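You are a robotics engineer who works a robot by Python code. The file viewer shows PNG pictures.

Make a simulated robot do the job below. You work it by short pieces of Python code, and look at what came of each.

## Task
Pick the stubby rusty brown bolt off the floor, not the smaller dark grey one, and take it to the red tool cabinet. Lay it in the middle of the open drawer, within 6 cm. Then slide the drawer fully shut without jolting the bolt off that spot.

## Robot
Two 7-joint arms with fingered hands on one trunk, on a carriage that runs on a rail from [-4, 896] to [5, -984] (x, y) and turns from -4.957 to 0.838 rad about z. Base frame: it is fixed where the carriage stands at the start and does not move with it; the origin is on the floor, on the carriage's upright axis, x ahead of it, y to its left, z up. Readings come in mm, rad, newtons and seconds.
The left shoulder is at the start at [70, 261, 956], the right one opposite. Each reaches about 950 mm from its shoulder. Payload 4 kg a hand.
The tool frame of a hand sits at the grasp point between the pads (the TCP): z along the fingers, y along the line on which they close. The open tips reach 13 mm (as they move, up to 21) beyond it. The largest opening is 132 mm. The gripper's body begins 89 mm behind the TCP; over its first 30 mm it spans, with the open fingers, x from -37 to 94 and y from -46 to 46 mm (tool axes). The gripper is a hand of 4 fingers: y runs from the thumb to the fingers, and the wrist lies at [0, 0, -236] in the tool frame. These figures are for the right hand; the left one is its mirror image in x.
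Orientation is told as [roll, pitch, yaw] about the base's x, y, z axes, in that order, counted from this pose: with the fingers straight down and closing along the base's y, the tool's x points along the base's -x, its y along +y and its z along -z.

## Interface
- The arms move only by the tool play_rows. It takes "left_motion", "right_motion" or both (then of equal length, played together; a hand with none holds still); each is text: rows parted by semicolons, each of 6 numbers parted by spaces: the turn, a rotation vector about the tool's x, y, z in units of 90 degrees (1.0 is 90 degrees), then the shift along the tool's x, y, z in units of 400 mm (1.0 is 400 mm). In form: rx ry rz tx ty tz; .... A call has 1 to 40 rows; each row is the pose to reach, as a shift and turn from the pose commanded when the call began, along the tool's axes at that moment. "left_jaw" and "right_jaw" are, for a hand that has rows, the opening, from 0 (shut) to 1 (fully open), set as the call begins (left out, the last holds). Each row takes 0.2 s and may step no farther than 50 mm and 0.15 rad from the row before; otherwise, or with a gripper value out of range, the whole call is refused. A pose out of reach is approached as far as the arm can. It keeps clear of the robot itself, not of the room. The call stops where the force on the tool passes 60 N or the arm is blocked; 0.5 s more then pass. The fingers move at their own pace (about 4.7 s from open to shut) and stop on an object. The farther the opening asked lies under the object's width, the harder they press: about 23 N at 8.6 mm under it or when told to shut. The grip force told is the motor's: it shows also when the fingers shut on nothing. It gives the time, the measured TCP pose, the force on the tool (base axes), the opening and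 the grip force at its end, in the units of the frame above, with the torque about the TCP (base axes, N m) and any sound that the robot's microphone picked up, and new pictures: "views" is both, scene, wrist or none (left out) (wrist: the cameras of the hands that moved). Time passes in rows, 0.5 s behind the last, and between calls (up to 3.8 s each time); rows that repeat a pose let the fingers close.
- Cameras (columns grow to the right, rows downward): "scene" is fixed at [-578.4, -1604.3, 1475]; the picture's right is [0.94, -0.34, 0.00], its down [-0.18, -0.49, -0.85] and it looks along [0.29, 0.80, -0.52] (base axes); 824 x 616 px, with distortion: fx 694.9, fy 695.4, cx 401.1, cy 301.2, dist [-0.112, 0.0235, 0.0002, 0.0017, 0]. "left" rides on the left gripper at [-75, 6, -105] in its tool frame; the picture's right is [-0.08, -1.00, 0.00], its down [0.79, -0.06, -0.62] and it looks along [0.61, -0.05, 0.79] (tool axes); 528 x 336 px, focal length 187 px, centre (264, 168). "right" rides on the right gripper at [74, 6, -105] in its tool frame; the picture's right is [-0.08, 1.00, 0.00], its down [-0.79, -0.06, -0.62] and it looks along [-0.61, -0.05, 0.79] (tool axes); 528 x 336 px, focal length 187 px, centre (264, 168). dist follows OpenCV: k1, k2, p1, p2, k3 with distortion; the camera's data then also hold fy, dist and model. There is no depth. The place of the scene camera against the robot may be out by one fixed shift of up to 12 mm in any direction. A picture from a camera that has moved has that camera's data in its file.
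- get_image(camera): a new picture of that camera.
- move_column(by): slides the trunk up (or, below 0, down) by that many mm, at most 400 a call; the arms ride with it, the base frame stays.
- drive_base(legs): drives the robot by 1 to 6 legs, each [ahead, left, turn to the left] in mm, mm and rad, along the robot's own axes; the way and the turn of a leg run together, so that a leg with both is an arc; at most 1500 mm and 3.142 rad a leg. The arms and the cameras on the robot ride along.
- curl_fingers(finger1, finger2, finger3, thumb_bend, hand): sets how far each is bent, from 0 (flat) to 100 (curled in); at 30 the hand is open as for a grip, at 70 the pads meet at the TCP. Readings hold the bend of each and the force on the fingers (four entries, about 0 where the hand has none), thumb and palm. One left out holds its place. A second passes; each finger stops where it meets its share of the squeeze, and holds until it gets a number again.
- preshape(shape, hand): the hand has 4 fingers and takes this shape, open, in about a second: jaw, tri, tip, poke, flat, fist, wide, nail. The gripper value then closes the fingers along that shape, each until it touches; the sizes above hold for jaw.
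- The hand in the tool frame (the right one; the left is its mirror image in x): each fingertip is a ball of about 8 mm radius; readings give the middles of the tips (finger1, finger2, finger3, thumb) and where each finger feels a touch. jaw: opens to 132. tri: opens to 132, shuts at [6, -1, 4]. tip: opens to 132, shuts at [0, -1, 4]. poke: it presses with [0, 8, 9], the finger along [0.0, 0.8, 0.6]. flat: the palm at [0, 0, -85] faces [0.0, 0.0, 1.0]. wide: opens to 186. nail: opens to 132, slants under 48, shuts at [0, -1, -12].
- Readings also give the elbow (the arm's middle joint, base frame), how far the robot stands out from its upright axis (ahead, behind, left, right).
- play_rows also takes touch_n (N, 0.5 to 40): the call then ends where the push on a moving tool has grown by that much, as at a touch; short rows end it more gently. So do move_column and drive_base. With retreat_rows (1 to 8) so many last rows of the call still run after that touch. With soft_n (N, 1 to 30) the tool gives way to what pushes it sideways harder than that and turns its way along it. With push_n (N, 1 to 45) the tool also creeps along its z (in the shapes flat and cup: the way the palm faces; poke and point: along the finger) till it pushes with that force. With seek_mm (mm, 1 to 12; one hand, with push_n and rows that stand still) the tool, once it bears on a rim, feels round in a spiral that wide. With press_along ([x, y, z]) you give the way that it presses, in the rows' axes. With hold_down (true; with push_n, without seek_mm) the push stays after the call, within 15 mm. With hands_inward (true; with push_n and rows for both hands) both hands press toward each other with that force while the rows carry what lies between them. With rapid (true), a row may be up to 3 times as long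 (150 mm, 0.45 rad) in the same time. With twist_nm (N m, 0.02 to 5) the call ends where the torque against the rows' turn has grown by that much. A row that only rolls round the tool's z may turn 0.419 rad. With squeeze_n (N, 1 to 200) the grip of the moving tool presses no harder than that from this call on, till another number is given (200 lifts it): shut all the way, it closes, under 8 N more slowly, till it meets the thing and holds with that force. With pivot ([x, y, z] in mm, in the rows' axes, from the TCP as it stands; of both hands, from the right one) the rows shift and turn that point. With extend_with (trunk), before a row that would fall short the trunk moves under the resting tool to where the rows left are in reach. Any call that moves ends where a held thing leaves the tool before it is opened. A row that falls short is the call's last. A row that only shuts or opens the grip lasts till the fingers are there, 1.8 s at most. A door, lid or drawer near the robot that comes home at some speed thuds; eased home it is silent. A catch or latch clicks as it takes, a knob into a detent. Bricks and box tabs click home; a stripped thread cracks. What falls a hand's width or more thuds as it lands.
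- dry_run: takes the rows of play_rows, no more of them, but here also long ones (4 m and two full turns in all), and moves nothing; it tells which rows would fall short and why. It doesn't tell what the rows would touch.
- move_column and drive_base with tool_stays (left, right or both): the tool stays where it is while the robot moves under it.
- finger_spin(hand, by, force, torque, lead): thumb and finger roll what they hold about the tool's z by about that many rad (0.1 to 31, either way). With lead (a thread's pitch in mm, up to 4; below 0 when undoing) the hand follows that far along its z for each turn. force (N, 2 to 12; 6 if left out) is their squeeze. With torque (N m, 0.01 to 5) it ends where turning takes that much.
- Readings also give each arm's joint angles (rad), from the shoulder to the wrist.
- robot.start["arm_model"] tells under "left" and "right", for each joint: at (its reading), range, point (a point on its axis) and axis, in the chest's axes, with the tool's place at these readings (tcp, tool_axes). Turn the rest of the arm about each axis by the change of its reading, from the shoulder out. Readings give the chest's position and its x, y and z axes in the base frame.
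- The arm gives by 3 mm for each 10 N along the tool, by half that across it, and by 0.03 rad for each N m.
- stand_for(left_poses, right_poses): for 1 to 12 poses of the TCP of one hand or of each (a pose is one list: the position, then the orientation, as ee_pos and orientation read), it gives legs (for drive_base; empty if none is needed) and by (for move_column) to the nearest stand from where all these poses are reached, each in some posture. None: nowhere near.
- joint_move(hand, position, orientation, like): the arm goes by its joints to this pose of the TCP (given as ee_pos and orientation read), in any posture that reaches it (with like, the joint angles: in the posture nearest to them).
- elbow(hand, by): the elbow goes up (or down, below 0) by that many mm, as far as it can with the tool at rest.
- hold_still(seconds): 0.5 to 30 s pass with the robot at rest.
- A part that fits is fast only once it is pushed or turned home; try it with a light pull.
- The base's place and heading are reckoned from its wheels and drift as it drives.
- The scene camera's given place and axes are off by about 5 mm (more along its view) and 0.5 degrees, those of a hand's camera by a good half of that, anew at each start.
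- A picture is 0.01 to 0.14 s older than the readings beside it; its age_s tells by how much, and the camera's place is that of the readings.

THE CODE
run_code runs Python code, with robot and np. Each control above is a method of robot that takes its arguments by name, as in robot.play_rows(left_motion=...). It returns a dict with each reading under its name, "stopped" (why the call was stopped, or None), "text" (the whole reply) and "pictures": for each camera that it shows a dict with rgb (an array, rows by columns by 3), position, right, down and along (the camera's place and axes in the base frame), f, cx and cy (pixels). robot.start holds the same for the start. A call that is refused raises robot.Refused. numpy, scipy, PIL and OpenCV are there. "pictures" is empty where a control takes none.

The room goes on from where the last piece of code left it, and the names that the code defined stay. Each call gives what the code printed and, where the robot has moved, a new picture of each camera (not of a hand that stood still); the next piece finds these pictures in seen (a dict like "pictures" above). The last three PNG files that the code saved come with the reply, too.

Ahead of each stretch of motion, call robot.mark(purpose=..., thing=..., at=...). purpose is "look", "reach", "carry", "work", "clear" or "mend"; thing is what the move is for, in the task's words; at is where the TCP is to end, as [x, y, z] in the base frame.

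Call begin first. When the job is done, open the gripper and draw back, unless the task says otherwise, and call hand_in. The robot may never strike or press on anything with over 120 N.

Request:
begin()

```text
The code runs in /workdir/runs/start0.
time: 0.0
left_ee_pos: [531.0, -63.5, 913.9]
left_orientation: [0.001, 0.0, 0.001]
left_force: [-0.1, 0.3, -0.5]
left_wrist_torque: [0.0, 0.02, -0.02]
left_gripper_width: 131.8
left_finger_force: 0.1
left_shape: jaw
left_bend: [30.0, 30.0, 30.0, 30.0]
left_finger forces: [0.0, 0.0, 0.0, 0.1, 0.0, 0.0]
left_fingertips: [[-23.5, 73.3, 5.3], [1.1, 74.4, 5.2], [23.4, 74.3, 5.0], [0.2, -75.8, 3.7]]
left_joint angles: [1.778, 0.007, -1.3, 1.114, -1.497, 1.902, -0.424]
left_elbow: [432.2, 232.6, 1041.4]
right_ee_pos: [413.3, -477.5, 874.2]
right_orientation: [0.0, 0.0, 0.001]
right_force: [0.3, -0.5, 0.5]
right_wrist_torque: [0.01, -0.02, 0.01]
right_gripper_width: 131.7
right_finger_force: 0.1
right_shape: jaw
right_bend: [30.0, 30.0, 30.0, 30.0]
right_finger forces: [0.1, 0.1, 0.0, 0.1, 0.1, 0.1]
right_fingertips: [[23.0, 74.2, 5.2], [0.0, 74.0, 5.4], [-23.8, 74.1, 4.9], [-0.2, -75.1, 4.3]]
right_joint angles: [1.536, 1.421, -1.086, 1.806, -1.464, 2.011, 1.977]
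right_elbow: [153.7, -625.6, 969.2]
trunk travel left (down, up): [-433.0, 507.0]
robot x, y, heading: [0.9, 1.5, -0.004]
stands out: [640.0, 218.0, 1106.0, 1195.0]
chest position: [-0.4, -0.1, 956.1]
chest axes: [[1.0, 0.0, 0.0], [0.0, 1.0, 0.0], [0.0, 0.0, 1.0]]
at 0 s; pictures: scene, right, left
```

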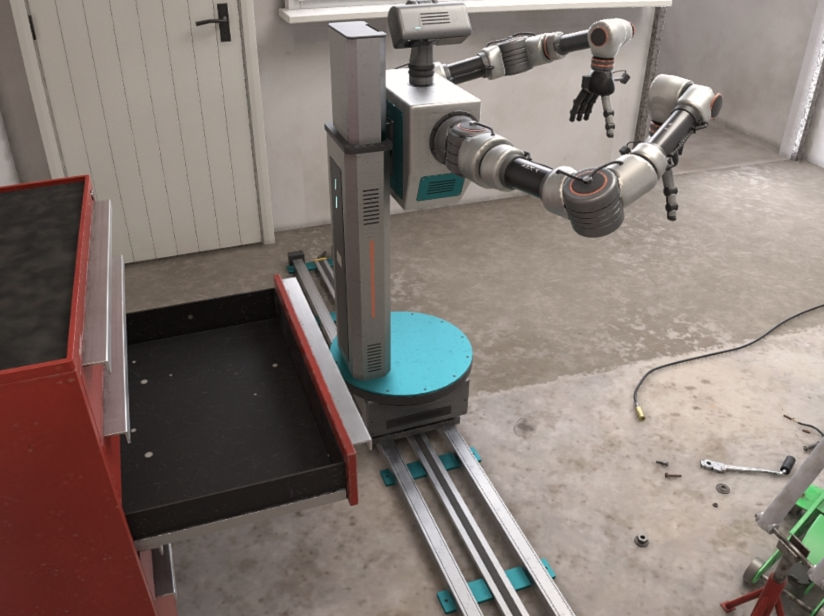

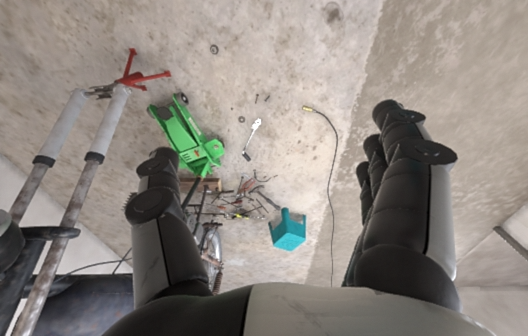

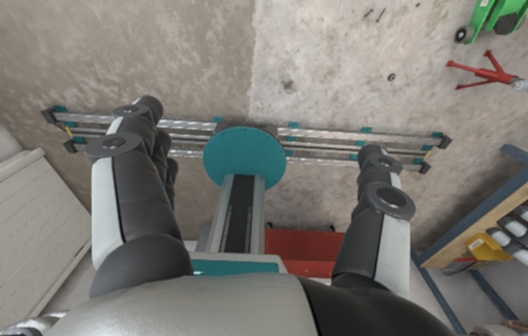

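```python
from PIL import Image
import cv2, json
S=robot.start
print(S.keys())
P=S['pictures']
for k,v in P.items():
    print(k,{a:(b if a!='rgb' else b.shape) for a,b in v.items()})
print(json.dumps(S['arm_model'],default=str)[:5000])
def crop(pic,x0,y0,x1,y1,s,name):
    im=Image.fromarray(pic['rgb'] if isinstance(pic,dict) else pic).crop((x0,y0,x1,y1))
    im=im.resize((int((x1-x0)*s),int((y1-y0)*s)),Image.BICUBIC); im.save(name)
crop(P['scene'],620,420,780,560,7,'a.png')
crop(P['right'],200,70,320,170,8,'b.png')
crop(P['scene'],0,160,420,616,2.4,'c.png')
```

```text
dict_keys(['stopped', 'text', 'time', 'left_ee_pos', 'left_orientation', 'left_force', 'left_wrist_torque', 'left_gripper_width', 'left_finger_force', 'left_shape', 'left_bend', 'left_finger forces', 'left_fingertips', 'left_joint angles', 'left_elbow', 'right_ee_pos', 'right_orientation', 'right_force', 'right_wrist_torque', 'right_gripper_width', 'right_finger_force', 'right_shape', 'right_bend', 'right_finger forces', 'right_fingertips', 'right_joint angles', 'right_elbow', 'trunk travel left (down, up)', 'robot x, y, heading', 'stands out', 'chest position', 'chest axes', 'pictures', 'arm_model'])
scene {'position': array([ -578.4, -1604.3,  1475. ]), 'right': array([ 0.9398, -0.3418,  0.    ]), 'down': array([-0.1782, -0.4899, -0.8534]), 'along': array([ 0.2917,  0.802 , -0.5213]), 'f': 694.9, 'cx': 401.1, 'cy': 301.2, 'fy': 695.4, 'dist': array([-0.112 ,  0.0235,  0.0002,  0.0017,  0.    ]), 'model': 'radial', 'age_s': 0.08, 'rgb': (616, 824, 3)}
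right {'position': array([ 340.2, -471.4,  980.1]), 'right': array([ 7.590e-02,  9.972e-01, -7.000e-04]), 'down': array([ 0.7843, -0.0594,  0.6176]), 'along': array([ 0.6157, -0.0474, -0.7866]), 'f': 187.2, 'cx': 264.0, 'cy': 168.0, 'age_s': 0.1, 'rgb': (336, 528, 3)}
left {'position': array([ 604.3,  -57.4, 1018.3]), 'right': array([ 0.0794, -0.9969,  0.0012]), 'down': array([-0.7846, -0.0617,  0.6169]), 'along': array([-0.6149, -0.05  , -0.787 ]), 'f': 187.2, 'cx': 264.0, 'cy': 168.0, 'age_s': 0.082, 'rgb': (336, 528, 3)}
{"left": {"at": [1.77849, 0.00646, -1.30097, 1.11317, -1.49767, 1.90311, -0.42359], "range": [[-1.15192, 2.96706], [-0.40143, 2.56563], [-2.56563, 2.56563], [0.03491, 2.51327], [-2.86234, 2.86234], [-2.00713, 2.00713], [-3.00197, 3.00197]], "point": [[70.0, 187.9, 0.0], [70.0, 261.0, 0.0], [179.4, 261.7, 23.1], [433.0, 233.3, 85.1], [502.3, 155.7, 121.7], [530.6, -64.6, 195.0], [530.6, -64.6, 140.0]], "axis": [[0.0, -1.0, 0.0], [-0.2063, 0.0, 0.9785], [-0.9785, -0.0065, -0.2062], [0.2005, -0.2665, -0.9427], [-0.3885, 0.8617, -0.3262], [0.9116, 0.4111, 0.0002], [-0.0001, -0.0001, 1.0]], "slides": [false, false, false, false, false, false, false], "tcp": [530.6, -64.5, -41.3], "tool_axes": [[-1.0, -0.0001, -0.0001], [-0.0001, 1.0, 0.0001], [0.0001, 0.0001, -1.0]]}, "right": {"at": [1.53572, 1.42122, -1.08525, 1.80589, -1.46451, 2.00992, 1.97711], "range": [[-1.15192, 2.96706], [-0.40143, 2.56563], [-2.56563, 2.56563], [0.03491, 2.51327], [-2.86234, 2.86234], [-2.00713, 2.00713], [-3.00197, 3.00197]], "point": [[70.0, -187.9, 0.0], [70.0, -261.0, 0.0], [86.7, -371.6, -0.6], [153.4, -625.3, 11.7], [252.3, -616.6, 59.6], [413.4, -476.6, 155.1], [413.4, -476.6, 100.1]], "axis": [[0.0, -1.0, 0.0], [-0.0351, 0.0, -0.9994], [0.1489, -0.9888, -0.0052], [-0.4301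, -0.0696, 0.9001], [0.8312, 0.3585, 0.4249], [-0.3959, 0.9183, -0.0003], [-0.0001, -0.0004, -1.0]], "slides": [false, false, false, false, false, false, false], "tcp": [413.4, -476.7, -81.3], "tool_axes": [[-1.0, -0.0007, 0.0001], [-0.0007, 1.0, -0.0004], [-0.0001, -0.0004, -1.0]]}}
at 0 s; pictures: a.png, b.png, c.png
```

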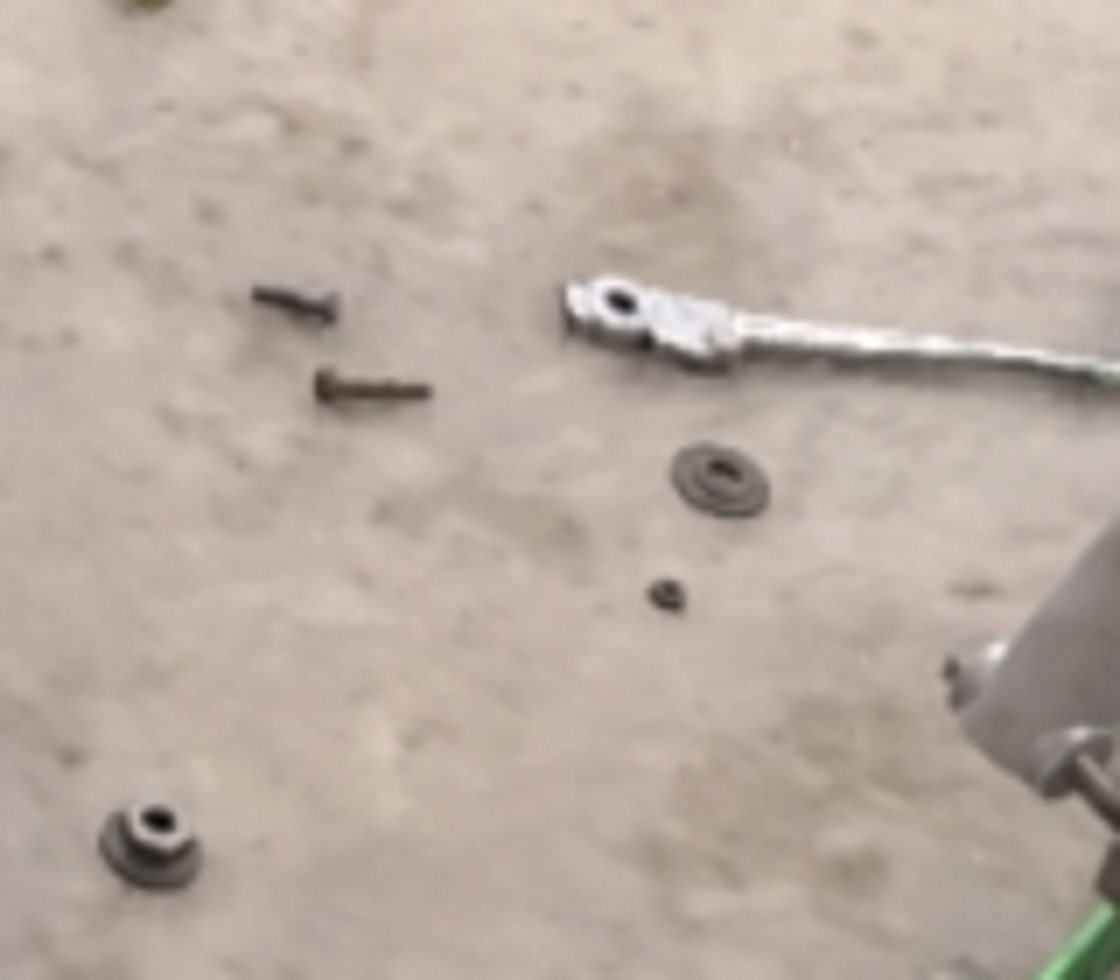

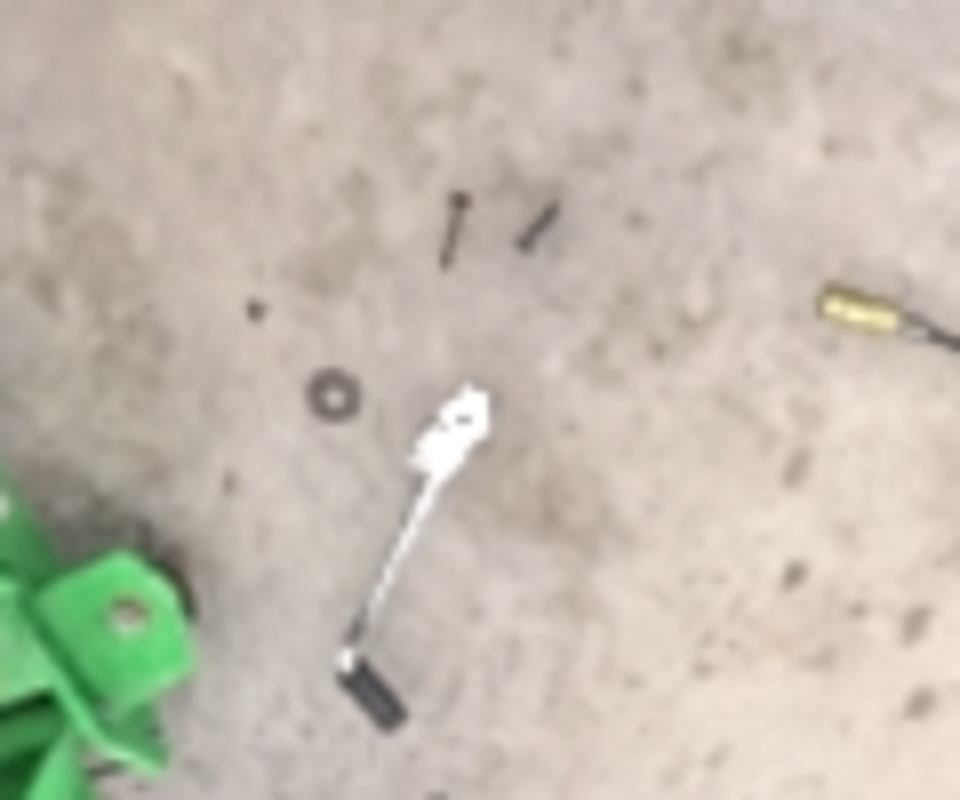

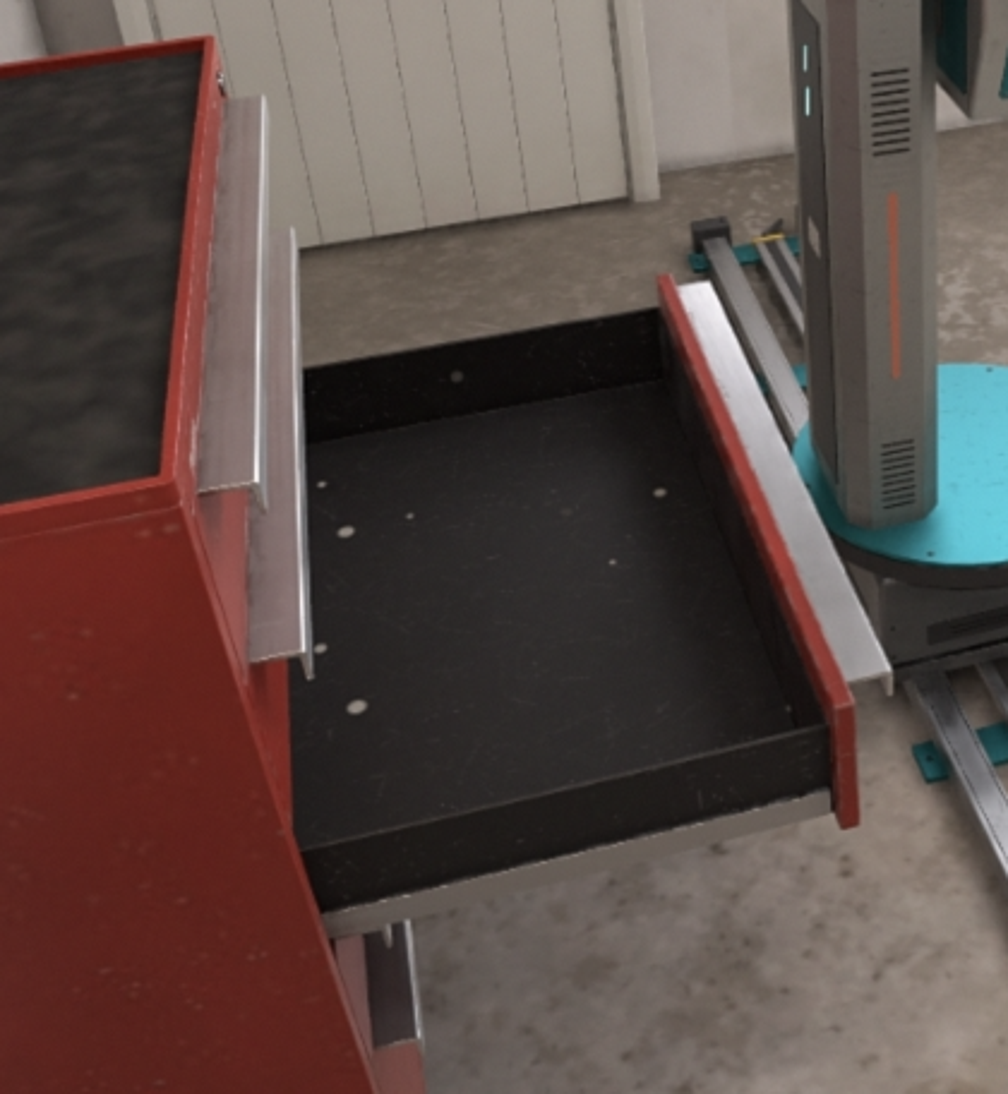

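```python
from scipy.spatial.transform import Rotation as Ro
from scipy.optimize import least_squares
np.set_printoptions(precision=3,suppress=True,linewidth=160)
def ray(p,u,v):
    if 'dist' in p and p['dist'] is not None:
        K=np.array([[p['f'],0,p['cx']],[0,p.get('fy',p['f']),p['cy']],[0,0,1]])
        x,y=cv2.undistortPointsIter(np.array([[[u,v]]],float),K,np.array(p['dist'],float),None,None,(3,100,1e-10))[0,0]
    else:
        x,y=(u-p['cx'])/p['f'],(v-p['cy'])/p['f']
    d=np.array(p['along'])+x*np.array(p['right'])+y*np.array(p['down'])
    return np.array(p['position'],float),d/np.linalg.norm(d)
def onz(p,u,v,z=0):
    o,d=ray(p,u,v); return o+d*(z-o[2])/d[2]
def onax(p,u,v,ax,val):
    o,d=ray(p,u,v); return o+d*(val-o[ax])/d[ax]
def proj(p,X):
    X=np.atleast_2d(np.array(X,float))-np.array(p['position'])
    c=np.stack([X@p['right'],X@p['down'],X@p['along']],1)
    if 'dist' in p:
        K=np.array([[p['f'],0,p['cx']],[0,p.get('fy',p['f']),p['cy']],[0,0,1]])
        return cv2.projectPoints(c,np.zeros(3),np.zeros(3),K,np.array(p['dist'],float))[0][:,0]
    return np.stack([p['cx']+p['f']*c[:,0]/c[:,2],p['cy']+p['f']*c[:,1]/c[:,2]],1)
def tri(obs):
    A=np.zeros((3,3));b=np.zeros(3);R=[]
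    for p,u,v in obs:
        o,d=ray(p,u,v);M=np.eye(3)-np.outer(d,d);A+=M;b+=M@o;R.append((o,M))
    X=np.linalg.solve(A,b)
    return X,[round(float(np.linalg.norm(M@(X-o))),1) for o,M in R]
sc=P['scene'];rc=P['right'];lc=P['left']
def c2p(x,y,x0,y0,s): return (x0+x/s-0.5,y0+y/s-0.5)
for n,a,b in [('head',(318,388),(460,195)),('tip',(431,390),(446,268)),('grey head',(336,308),(520,250)),('grey tip',(252,294),(558,203)),('washer',(720,480),(333,396)),('nut',(667,595),(256,310))]:
    a=c2p(*a,620,420,7);b=c2p(*b,200,70,8)
    print(n,onz(sc,*a,5),onz(rc,*b,5),tri([(sc,*a),(rc,*b)]))
crop(lc,200,200,400,300,6,'a.png')
crop(rc,0,20,320,336,3.6,'b.png')
crop(lc,330,0,528,130,6,'c.png')
```

```text
head [ 635.797 -521.614    5.   ] [ 626.08  -529.245    5.   ] (array([ 624.285, -529.572,   16.656]), [1.8, 1.8])
tip [ 679.971 -540.332    5.   ] [ 671.229 -542.886    5.   ] (array([ 671.692, -543.961,   11.161]), [2.8, 2.8])
grey head [ 672.924 -485.66     5.   ] [ 663.293 -494.023    5.   ] (array([ 660.627, -494.614,   17.453]), [1.6, 1.6])
grey tip [ 644.188 -465.341    5.   ] [ 635.671 -467.824    5.   ] (array([ 636.102, -469.342,   11.44 ]), [2.7, 2.7])
washer [ 759.872 -627.339    5.   ] [ 752.725 -629.47     5.   ] (array([ 753.   , -629.952,    9.603]), [2.3, 2.3])
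nut [ 696.119 -669.063    5.   ] [ 689.348 -671.224    5.   ] (array([ 689.703, -671.483,    9.605]), [2.2, 2.2])
at 0 s; pictures: a.png, b.png, c.png
```

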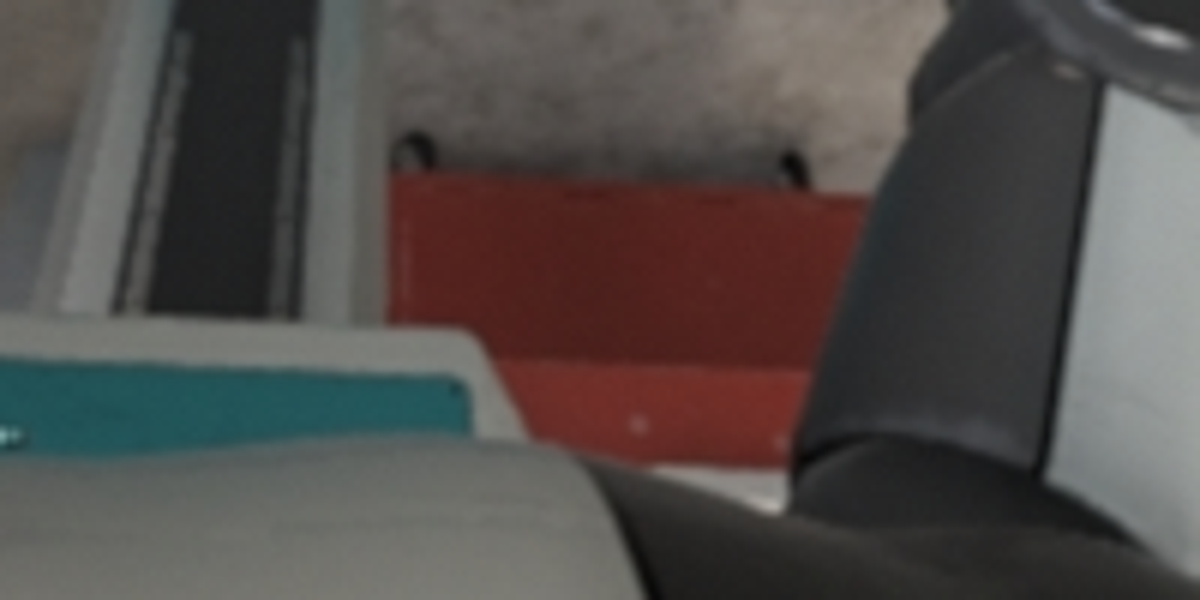

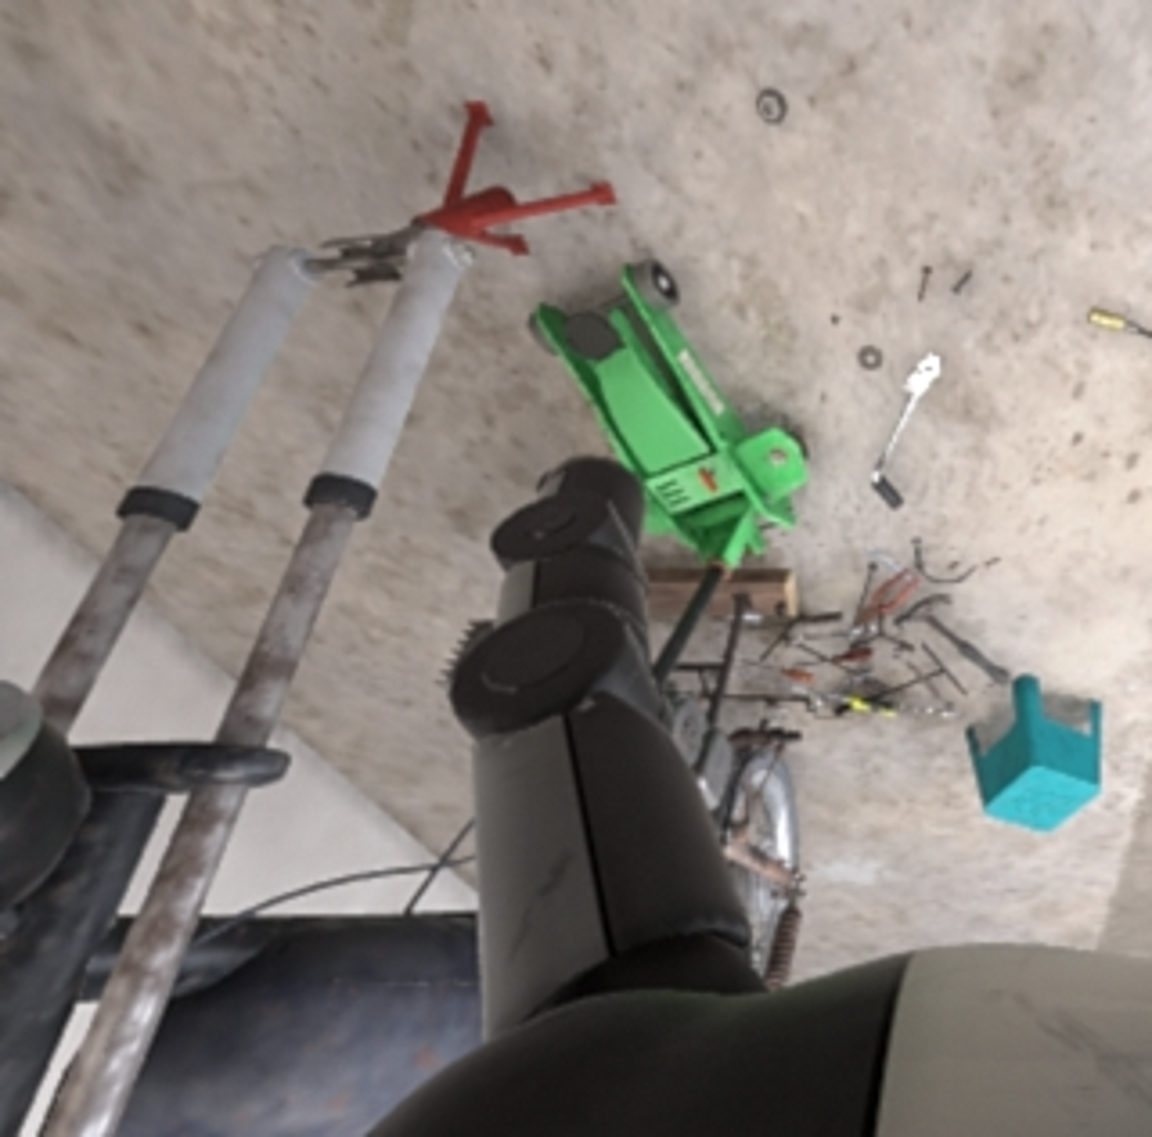

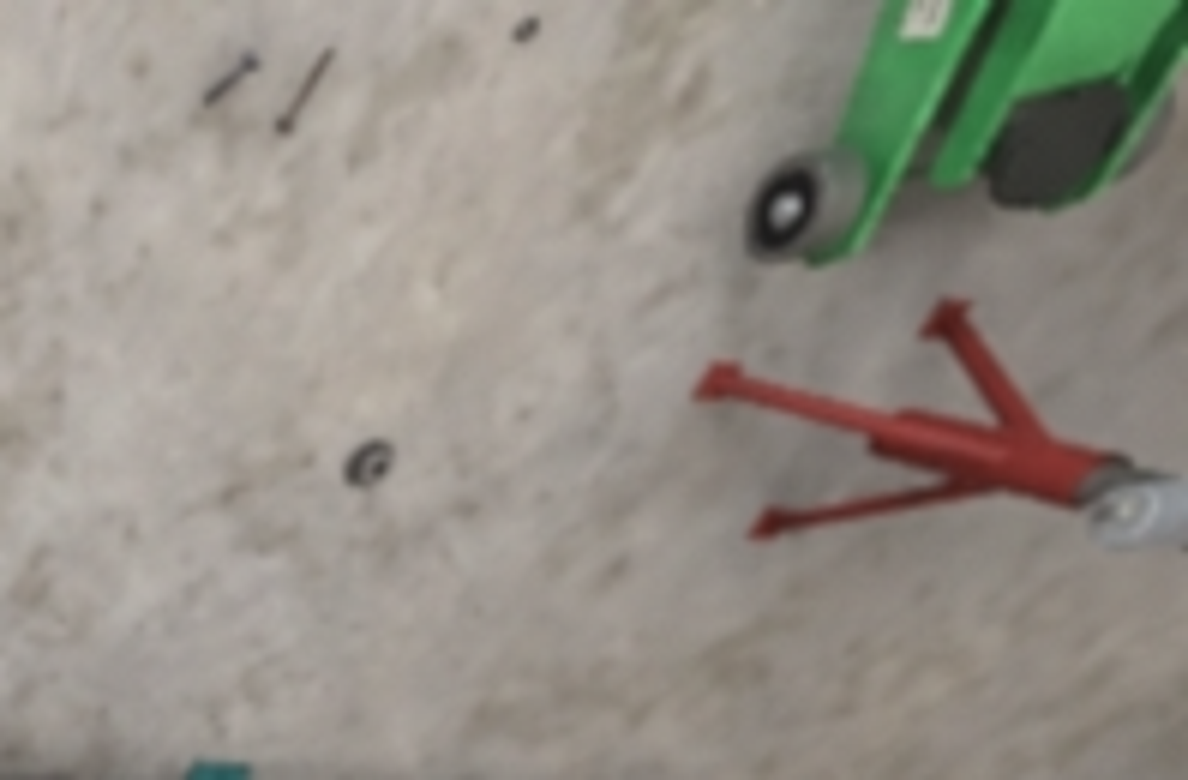

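```python
def plane_from(p,a,b):
    o,d1=ray(p,*a);_,d2=ray(p,*b);n=np.cross(d1,d2);return o,n/np.linalg.norm(n)
def hit(p,uv,pl):
    o,d=ray(p,*uv);return o+d*((pl[0]-o)@pl[1])/(d@pl[1])
L=lambda x,y:c2p(x,y,200,200,6)
C=lambda x,y:c2p(x,y,0,160,2.4)
pl=plane_from(lc,L(500,359),L(800,371))
print('front lower near corner',hit(sc,C(859,824),pl))
pl2=plane_from(lc,L(650,466),L(780,470))
print('handle lower near',hit(sc,C(892,694),pl2), hit(sc,C(850,684),pl2))
for z in (0,100,130):
    print('cab bottom edge',z,onz(lc,*L(390,172),z),onz(lc,*L(865,195),z))
print('wheels',onz(lc,*L(415,135),0),onz(lc,*L(795,152),0))
crop(sc,250,260,400,520,4.5,'a.png')
crop(sc,60,160,200,460,4,'b.png')
crop(sc,90,430,230,616,6,'c.png')
```

```text
front lower near corner [-361.771 -784.192  545.265]
handle lower near [-325.74 -759.01  640.58] [-348.562 -729.446  631.413]
cab bottom edge 0 [-895.088 -182.79     0.   ] [-898.336 -933.745    0.   ]
cab bottom edge 100 [-747.844 -170.476  100.   ] [-750.773 -847.685  100.   ]
cab bottom edge 130 [-703.67  -166.782  130.   ] [-706.504 -821.867  130.   ]
wheels [-798.952 -212.313    0.   ] [-796.299 -789.515    0.   ]
at 0 s; pictures: a.png, b.png, c.png
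```

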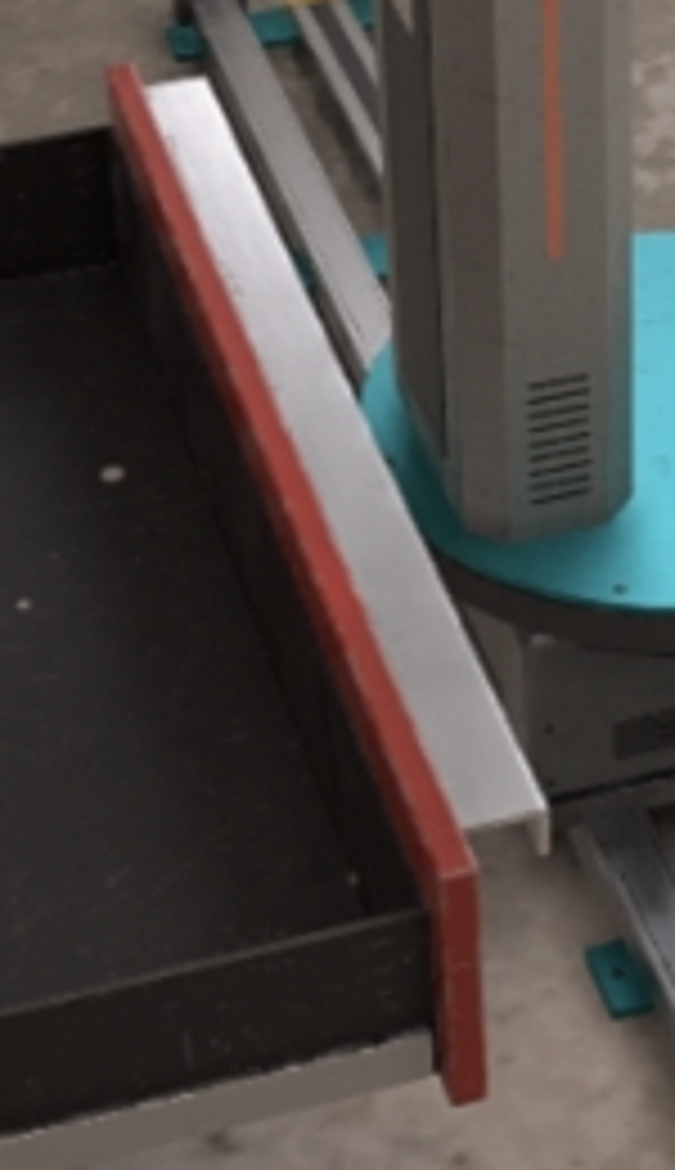

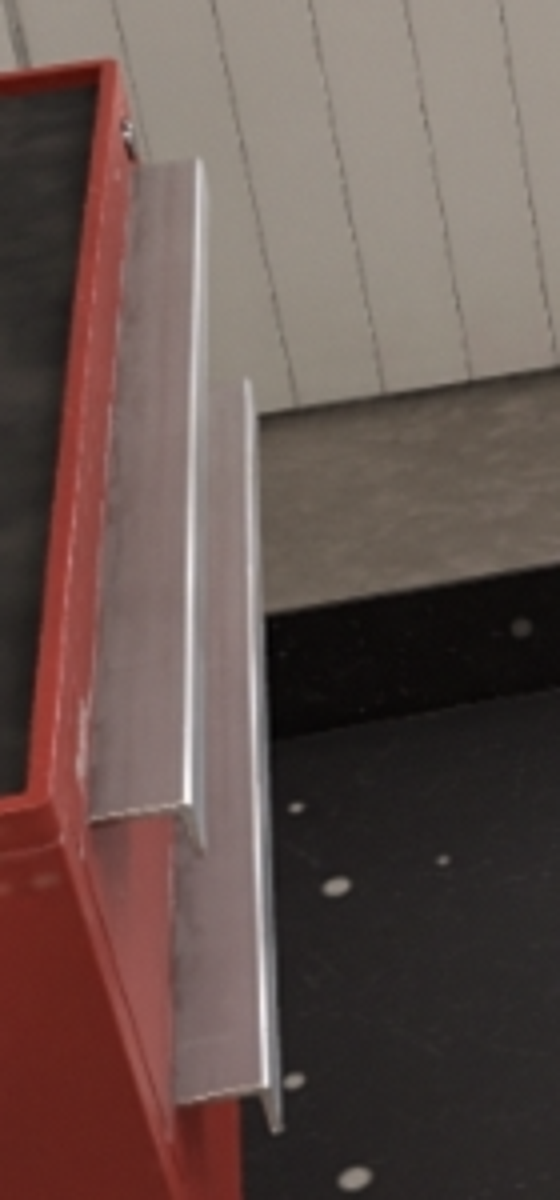

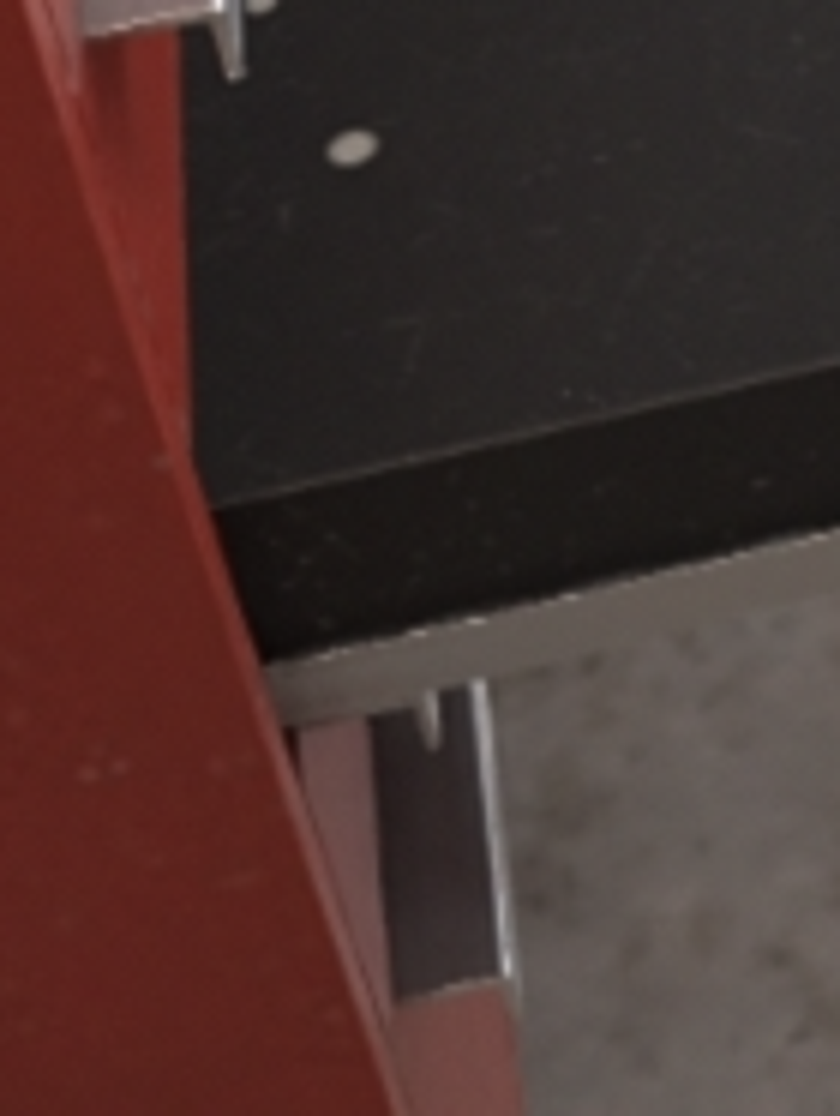

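```python
A=lambda x,y:c2p(x,y,250,260,4.5)
B=lambda x,y:c2p(x,y,60,160,4)
D=lambda x,y:c2p(x,y,90,430,6)
yn=-784
t=onax(sc,*A(475,868),1,yn);print('front top near',t, onax(sc,*A(440,875),1,yn))
zt=t[2]
print('front top far',onz(sc,*A(133,63),zt),onz(sc,*A(108,66),zt))
for dz in (5,15):
  print('handle',dz,onz(sc,*A(546,803),zt-dz),onz(sc,*A(206,77),zt-dz),onz(sc,*A(463,828),zt-dz))
s=onax(sc,*A(428,906),1,yn+15);print('side top near',s,onax(sc,*D(212,510),1,yn+15))
print('side top far',onz(sc,*A(110,125),s[2]),onz(sc,*B(268,615),s[2]))
yf=onz(sc,*A(110,125),s[2])[1]
print('floor far',onax(sc,*A(118,262),1,yf),onax(sc,*B(272,740),1,yf))
print('rail near bottom',onax(sc,*A(435,1075),1,yn+10),onax(sc,*D(283,728),1,yn+10))
t=onax(sc,*B(50,800),1,yn-20);print('cab top',t,onz(sc,*B(118,60),t[2]))
for a,b in [((188,803),(198,158)),((265,1087),(247,378))]:
    t=onax(sc,*B(*a),1,yn+25);print('handle',t,onz(sc,*B(*b),t[2]))
print(onax(sc,*B(90,820),1,yn+25),onax(sc,*B(175,1103),1,yn+25),onax(sc,*D(505,978),1,yn+25))
bolt=np.array([650,-536,15.])
for yaw in (-0.33,-0.33+np.pi):
    for h in ('left','right'):
        try:
            r=robot.stand_for(**{h+'_poses':[[650,-536,0,0,0,yaw],[650,-536,150,0,0,yaw]]})
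            print(h,yaw,r['text'])
        except Exception as e: print(e)
```

```text
front top near [-361.229 -784.     665.827] [-374.602 -784.     666.626]
front top far [-357.459 -139.438  665.827] [-370.724 -138.05   665.827]
handle 5 [-324.302 -754.347  660.827] [-322.392 -159.049  660.827] [-357.906 -756.88   660.827]
handle 15 [-321.181 -743.907  650.827] [-319.248 -141.298  650.827] [-355.198 -746.471  650.827]
side top near [-376.22  -769.     637.652] [-737.625 -769.     635.845]
side top far [-374.94  -151.455  637.652] [-719.323 -150.596  637.652]
floor far [-378.791 -151.455  551.647] [-733.811 -151.455  554.479]
rail near bottom [-378.983 -774.     552.346] [-737.083 -774.     553.623]
cab top [-735.454 -804.     961.136] [-734.27  -108.03   961.136]
handle [-701.013 -759.     920.603] [-700.491 -160.239  920.603]
handle [-702.002 -759.     791.758] [-700.386 -160.579  791.758]
[-733.646 -759.     921.292] [-734.135 -759.     793.132] [-702.9   -759.     407.979]
left -0.33 legs: [[1.8, -369.8, 0.0], [0.0, 0.0, -1.047]]
by: -400.0
right -0.33 legs: [[1.1, -220.2, 0.0], [0.0, 0.0, 0.524]]
by: -400.0
left 2.811592653589793 legs: [[1.8, -369.8, 0.0], [0.0, 0.0, -1.047]]
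by: -400.0
right 2.811592653589793 legs: [[1.1, -220.2, 0.0], [0.0, 0.0, 0.524]]
by: -400.0
at 0 s; pictures: scene
```

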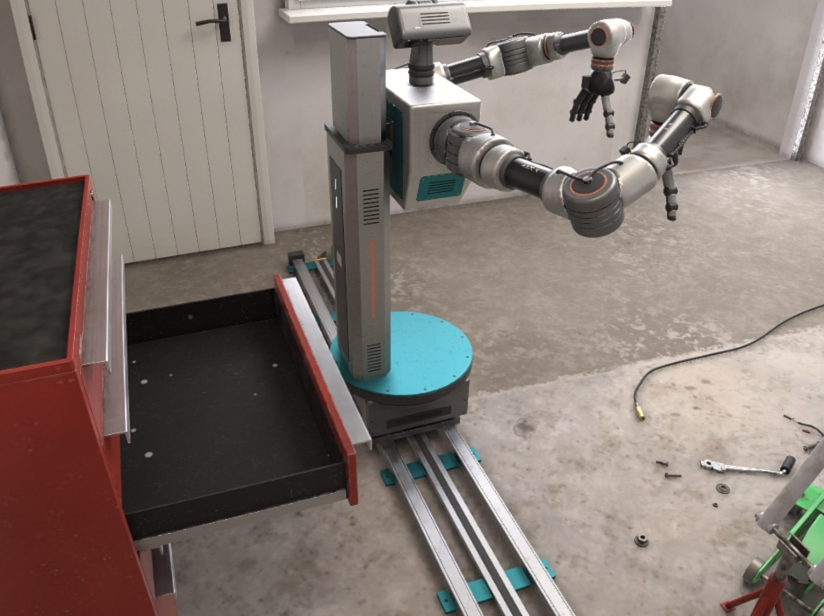

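```python
AM=S['arm_model']
R0=np.diag([-1.,1,-1])
def Rof(rpy): return Ro.from_euler('xyz',rpy).as_matrix()@R0
def rpyof(R): return Ro.from_matrix(R@R0.T).as_euler('xyz')
def fk(h,q):
    m=AM[h];R=np.eye(3);t=np.zeros(3);pts=[]
    for i in range(7):
        p=np.array(m['point'][i]);a=np.array(m['axis'][i]);a=a/np.linalg.norm(a)
        pts.append(R@p+t)
        Ri=Ro.from_rotvec(a*(q[i]-m['at'][i])).as_matrix()
        t=t+R@(p-Ri@p);R=R@Ri
    return R@np.array(m['tcp'])+t, R@np.array(m['tool_axes']).T, np.array(pts)
def Rz(a): return Ro.from_euler('z',a).as_matrix()
def fkw(h,q,st):
    p,R,pts=fk(h,q);c=np.array([0,st[0],st[2]]);Z=Rz(st[1])
    return Z@p+c,Z@R,pts@Z.T+c
def ik(h,pos,R,st,q0,w=1.0):
    lo,hi=np.array(AM[h]['range']).T
    def f(q):
        p,Rq,_=fkw(h,q,st)
        return np.r_[p-pos,300*Ro.from_matrix(Rq@R.T).as_rotvec(),w*(q-q0)]
    r=least_squares(f,np.clip(q0,lo+1e-3,hi-1e-3),bounds=(lo,hi))
    return r.x,np.linalg.norm(r.fun[:6])
Rr=lambda x,y:c2p(x,y,0,20,3.6)
Lc=lambda x,y:c2p(x,y,330,0,6)
f0=tri([(rc,*Rr(463,255)),(lc,*Lc(1125,512)),(sc,*c2p(955,675,620,420,7))]);print('fork axle',f0)
print('jack wheel',onz(rc,*Rr(662,283),30),onz(rc,*Rr(800,450),30))
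pl=plane_from(rc,Rr(440,250),Rr(50,1100))
print('fork',hit(sc,(822,455),pl),hit(sc,(790,497),pl),hit(sc,(768,522),pl))
a=hit(sc,(768,522),pl);b=hit(sc,(822,455),pl);d=(b-a)/np.linalg.norm(b-a);print(d)
for uv in [(340,495),(230,780),(50,1100)]:
    o,e=ray(rc,*Rr(*uv));s=np.linalg.lstsq(np.c_[d,-e],o-a,rcond=None)[0];print(uv,a+s[0]*d)
qR=np.array(S['right_joint angles']);qL=np.array(S['left_joint angles'])
for st in [(0,0,525),(-120,0,530),(-200,0,540),(-250,0,556),(-200,0.2,556),(-220,.524,556)]:
    q=qR.copy()
    p0,Rs,_=fkw('right',q,st)
    for s in np.linspace(0,1,12):
        q,e=ik('right',p0+(np.array([650,-536,0])-p0)*s,Rof([0,0,st[1]+(-0.33-st[1])*s]),st,q)
    pts=fkw('right',q,st)[2]
    print(st,q,round(e,1),'elbow',pts[3],'reach',np.linalg.norm(pts[5]-pts[1]))
Image.fromarray(rc['rgb']).resize((1320,840),Image.BICUBIC).save('a.png')
Image.fromarray(lc['rgb']).resize((1320,840),Image.BICUBIC).save('b.png')
```

```text
fork axle (array([ 490.33 , -938.245,  328.34 ]), [3.0, 13.1, 10.7])
jack wheel [ 611.351 -896.18    30.   ] [ 890.157 -762.987   30.   ]
fork [ 566.619 -964.013  501.278] [ 519.795 -964.241  398.339] [ 486.807 -961.132  332.285]
[ 0.427 -0.015  0.904]
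(340, 495) [ 593.638 -964.988  558.487]
(230, 780) [ 681.43  -968.157  744.376]
(50, 1100) [ 748.723 -970.587  886.861]
(0, 0, 525) [ 1.066  0.556 -1.278  0.143 -1.644  1.154  1.44 ] 0.0 elbow [ 365.303 -432.148  372.319] reach 703.7126786934905
(-120, 0, 530) [ 1.029  0.621 -1.334  0.644 -1.767  1.17   1.911] 0.0 elbow [ 348.517 -573.11   370.848] reach 668.2737661003679
(-200, 0, 540) [ 1.022  0.539 -1.351  0.726 -1.835  1.176  2.088] 0.0 elbow [ 359.82  -626.007  370.931] reach 658.9153348932706
(-250, 0, 556) [ 1.01   0.45  -1.357  0.697 -1.872  1.163  2.156] 0.0 elbow [ 368.949 -645.35   376.036] reach 662.6784245674298
(-200, 0.2, 556) [ 0.927  0.853 -1.397  0.951 -1.735  1.071  2.203] 0.0 elbow [ 385.605 -653.861  399.244] reach 625.6152712457332
(-220, 0.524, 556) [ 0.844  1.297 -1.632  1.234 -1.491  0.788  2.336] 0.0 elbow [ 450.09  -665.839  467.584] reach 572.9423152642707
at 0 s; pictures: a.png, b.png
```

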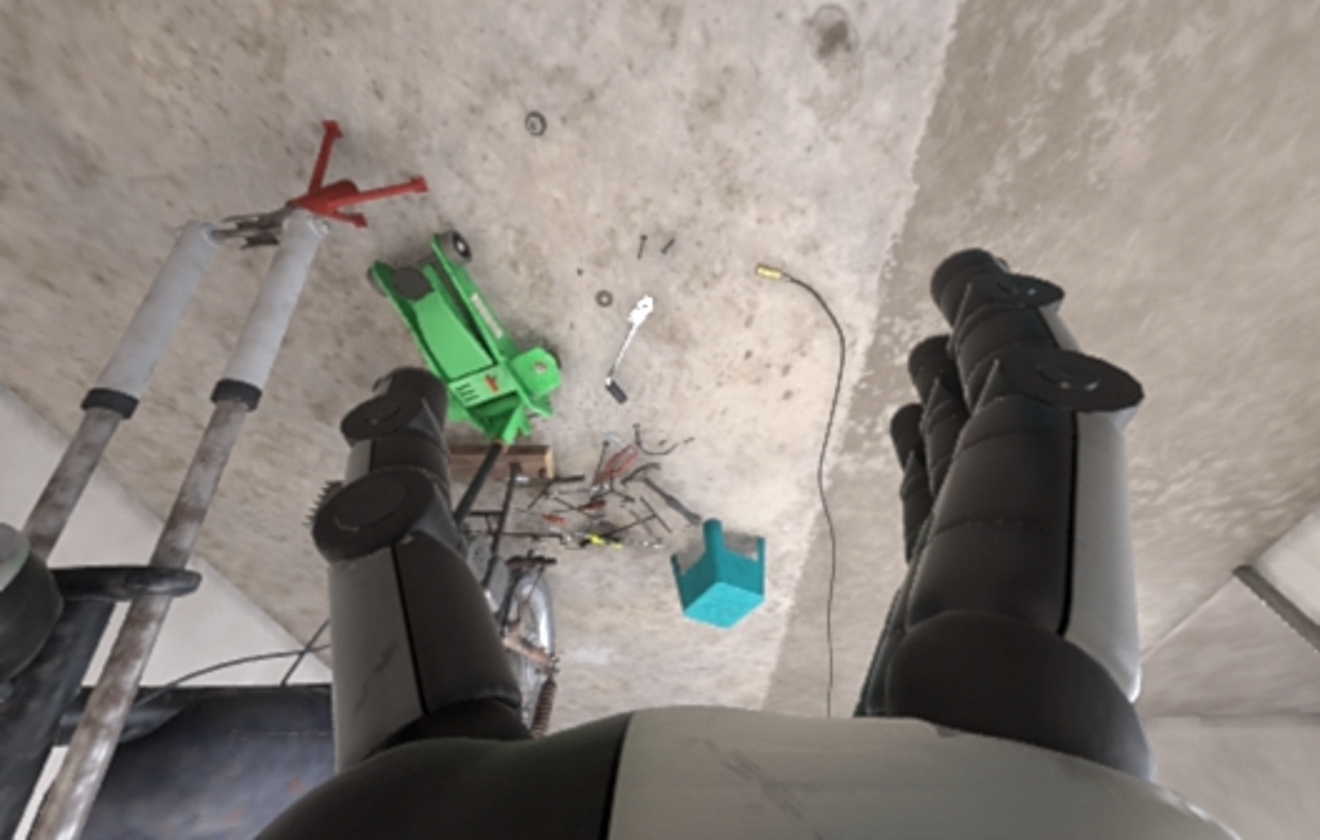

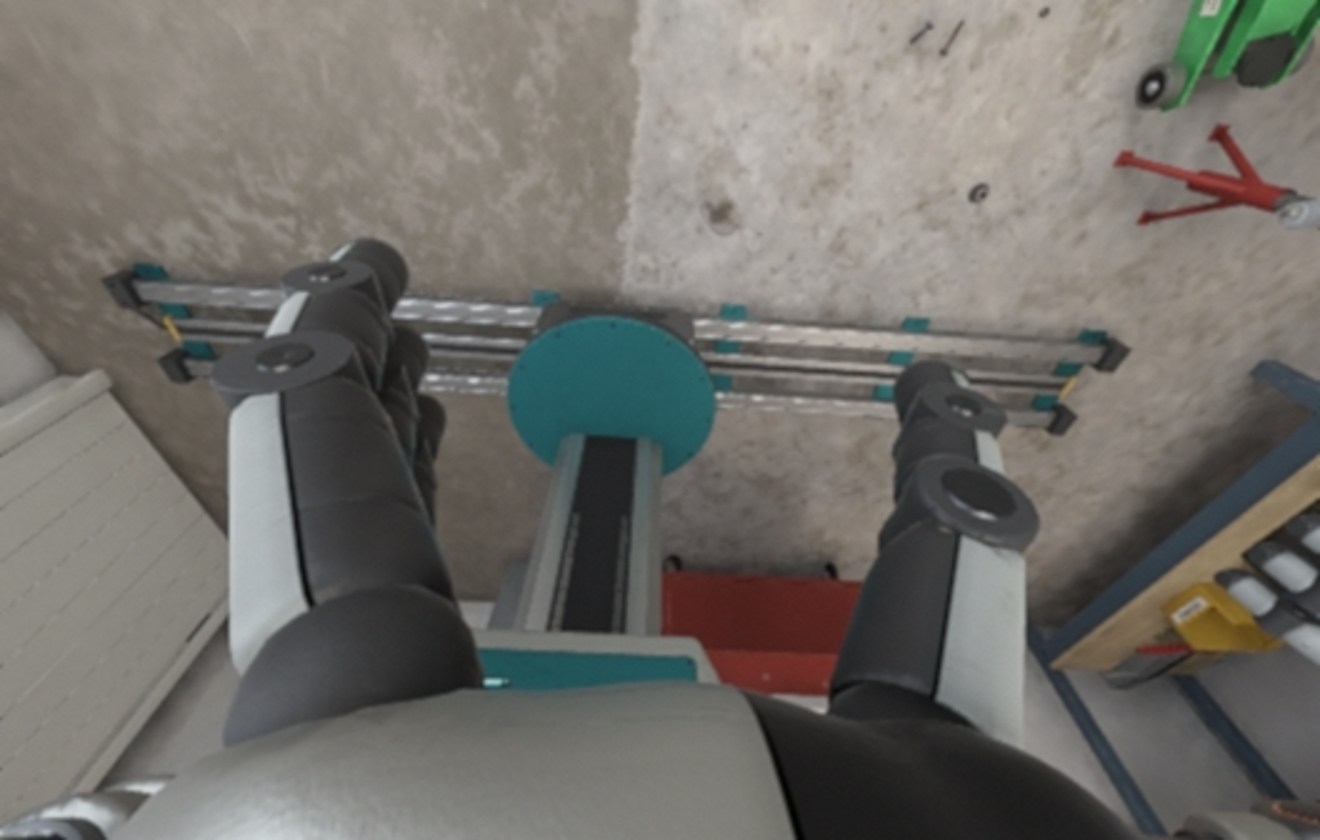

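```python
def show(r,h='right'):
    print('t',r['time'],'stopped',r['stopped'])
    for k in ['ee_pos','orientation','force','wrist_torque','gripper_width','finger_force','finger forces','fingertips','joint angles','elbow']:
        print(' ',k,r.get(h+'_'+k))
    for k in r:
        if not k.startswith(('left_','right_')) and k not in('text','pictures','time','stopped','chest axes'): print(' ',k,r[k])
def pose(r,h='right'): return np.array(r[h+'_ee_pos'],float),Rof(r[h+'_orientation'])
def rows(p0,R_0,poses):
    out=[]
    for p,R in poses:
        rv=Ro.from_matrix(R_0.T@R).as_rotvec()/(np.pi/2);t=R_0.T@(np.array(p)-p0)/400
        out.append(' '.join('%.5f'%v for v in np.r_[rv,t]))
    return '; '.join(out)
def ease(n): 
    s=np.arange(1,n+1)/n;return 0.5-0.5*np.cos(np.pi*s)
def slerp(Ra,Rb,s): return Ra@Ro.from_rotvec(s*Ro.from_matrix(Ra.T@Rb).as_rotvec()).as_matrix()
def bez(pts,s):
    pts=[np.array(p,float) for p in pts]
    while len(pts)>1: pts=[a+(b-a)*s for a,b in zip(pts,pts[1:])]
    return pts[0]
robot.mark(purpose='reach',thing='stubby rusty brown bolt',at=[648,-536,5])
r=robot.drive_base(legs=[[1,-180,0]]);show(r)
if not r['stopped']:
    r=robot.preshape(shape='nail',hand='right');show(r)
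    r=robot.move_column(by=-400);show(r)
```

```text
t 1.9 stopped None
  ee_pos [412.5, -659.1, 873.7]
  orientation [0.0, 0.0, -0.001]
  force [0.6, -0.1, -0.3]
  wrist_torque [0.01, -0.02, -0.01]
  gripper_width 131.7
  finger_force 0.0
  finger forces [0.0, 0.1, 0.1, 0.0, 0.0, 0.0]
  fingertips [[23.0, 74.2, 5.2], [0.0, 74.0, 5.4], [-23.8, 74.1, 4.9], [-0.2, -75.1, 4.3]]
  joint angles [1.536, 1.421, -1.086, 1.806, -1.464, 2.011, 1.977]
  elbow [152.3, -808.5, 969.4]
  trunk travel left (down, up) [-433.0, 507.0]
  robot x, y, heading [0.1, -180.6, 0.001]
  stands out [640.0, 219.0, 1288.0, 1013.0]
  chest position [1.4, -182.0, 955.4]
t 2.8 stopped None
  ee_pos [412.5, -659.2, 874.1]
  orientation [0.0, 0.0, -0.001]
  force [0.2, -0.5, -0.6]
  wrist_torque [0.01, -0.01, 0.01]
  gripper_width 131.8
  finger_force 0.0
  finger forces [0.0, 0.0, 0.0, 0.1, 0.1, 0.1]
  fingertips [[22.5, 102.4, -11.0], [0.0, 74.0, 5.4], [-23.2, 102.0, -10.9], [0.0, -75.9, 4.1]]
  joint angles [1.536, 1.421, -1.086, 1.806, -1.464, 2.011, 1.977]
  elbow [152.5, -808.1, 968.8]
  trunk travel left (down, up) [-433.0, 507.0]
  robot x, y, heading [0.1, -181.1, 0.001]
  stands out [640.0, 218.0, 1289.0, 1013.0]
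  chest position [1.4, -182.0, 955.4]
t 8.3 stopped None
  ee_pos [413.6, -659.0, 474.6]
  orientation [0.0, 0.0, -0.001]
  force [0.2, -0.3, -0.3]
  wrist_torque [0.01, 0.02, 0.01]
  gripper_width 131.8
  finger_force 0.0
  finger forces [0.0, 0.0, 0.0, 0.0, 0.0, 0.1]
  fingertips [[23.6, 103.0, -12.0], [0.0, 74.0, 5.4], [-23.4, 103.2, -12.1], [0.0, -75.9, 4.1]]
  joint angles [1.546, 1.421, -1.096, 1.805, -1.463, 2.009, 1.977]
  elbow [153.2, -808.7, 569.6]
  trunk travel left (down, up) [-33.0, 907.0]
  robot x, y, heading [0.1, -181.1, 0.001]
  stands out [639.0, 218.0, 1289.0, 1013.0]
  chest position [1.1, -182.1, 556.3]
at 8 s; pictures: scene, right, left
```

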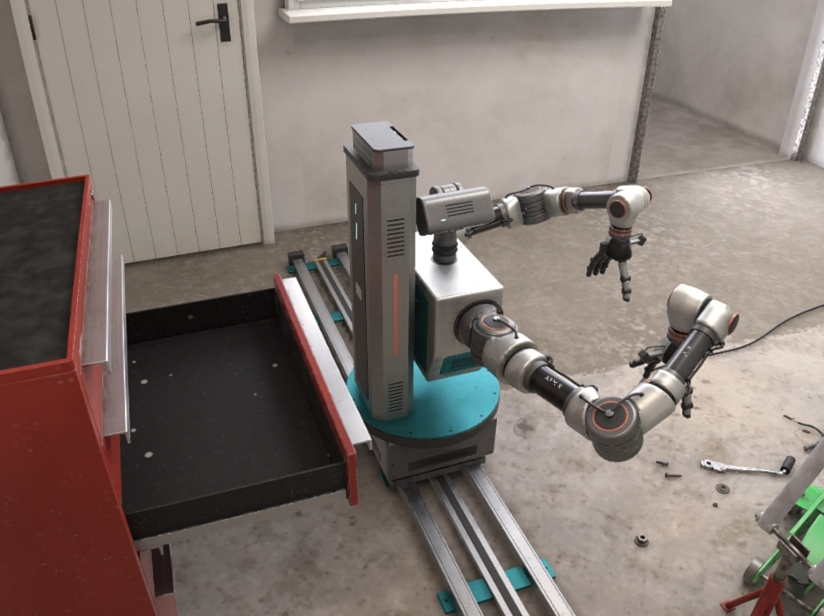

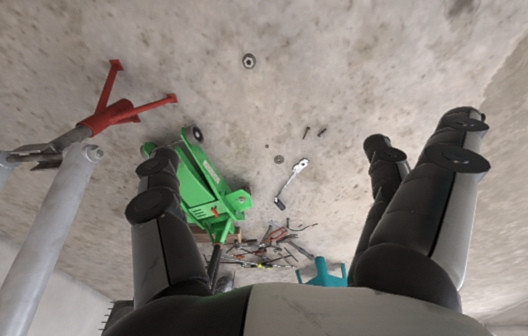

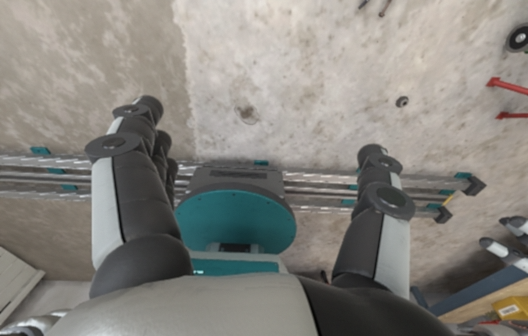

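```python
rc1=seen['right'];crop(rc1,290,115,340,150,20,'a.png')
print(proj(rc1,[[626,-529,5],[671,-543,5]]))
p0,Rc=pose(r)
Rg=Rof([0,0,-0.32])
d=robot.dry_run(right_motion=rows(p0,Rc,[([648,-536,80],Rg),([648,-536,-5],Rg)]));print(d['text'])
```

```text
[[308.336 125.979]
 [303.427 138.199]]
every row is in reach
right fingertips at the last pose, as now bent (base frame): [[658.0, -432.0, 7.0], [671.0, -466.0, -10.0], [702.0, -446.0, 7.0], [624.0, -609.0, -9.0]]
at 8 s; pictures: scene, a.png
```

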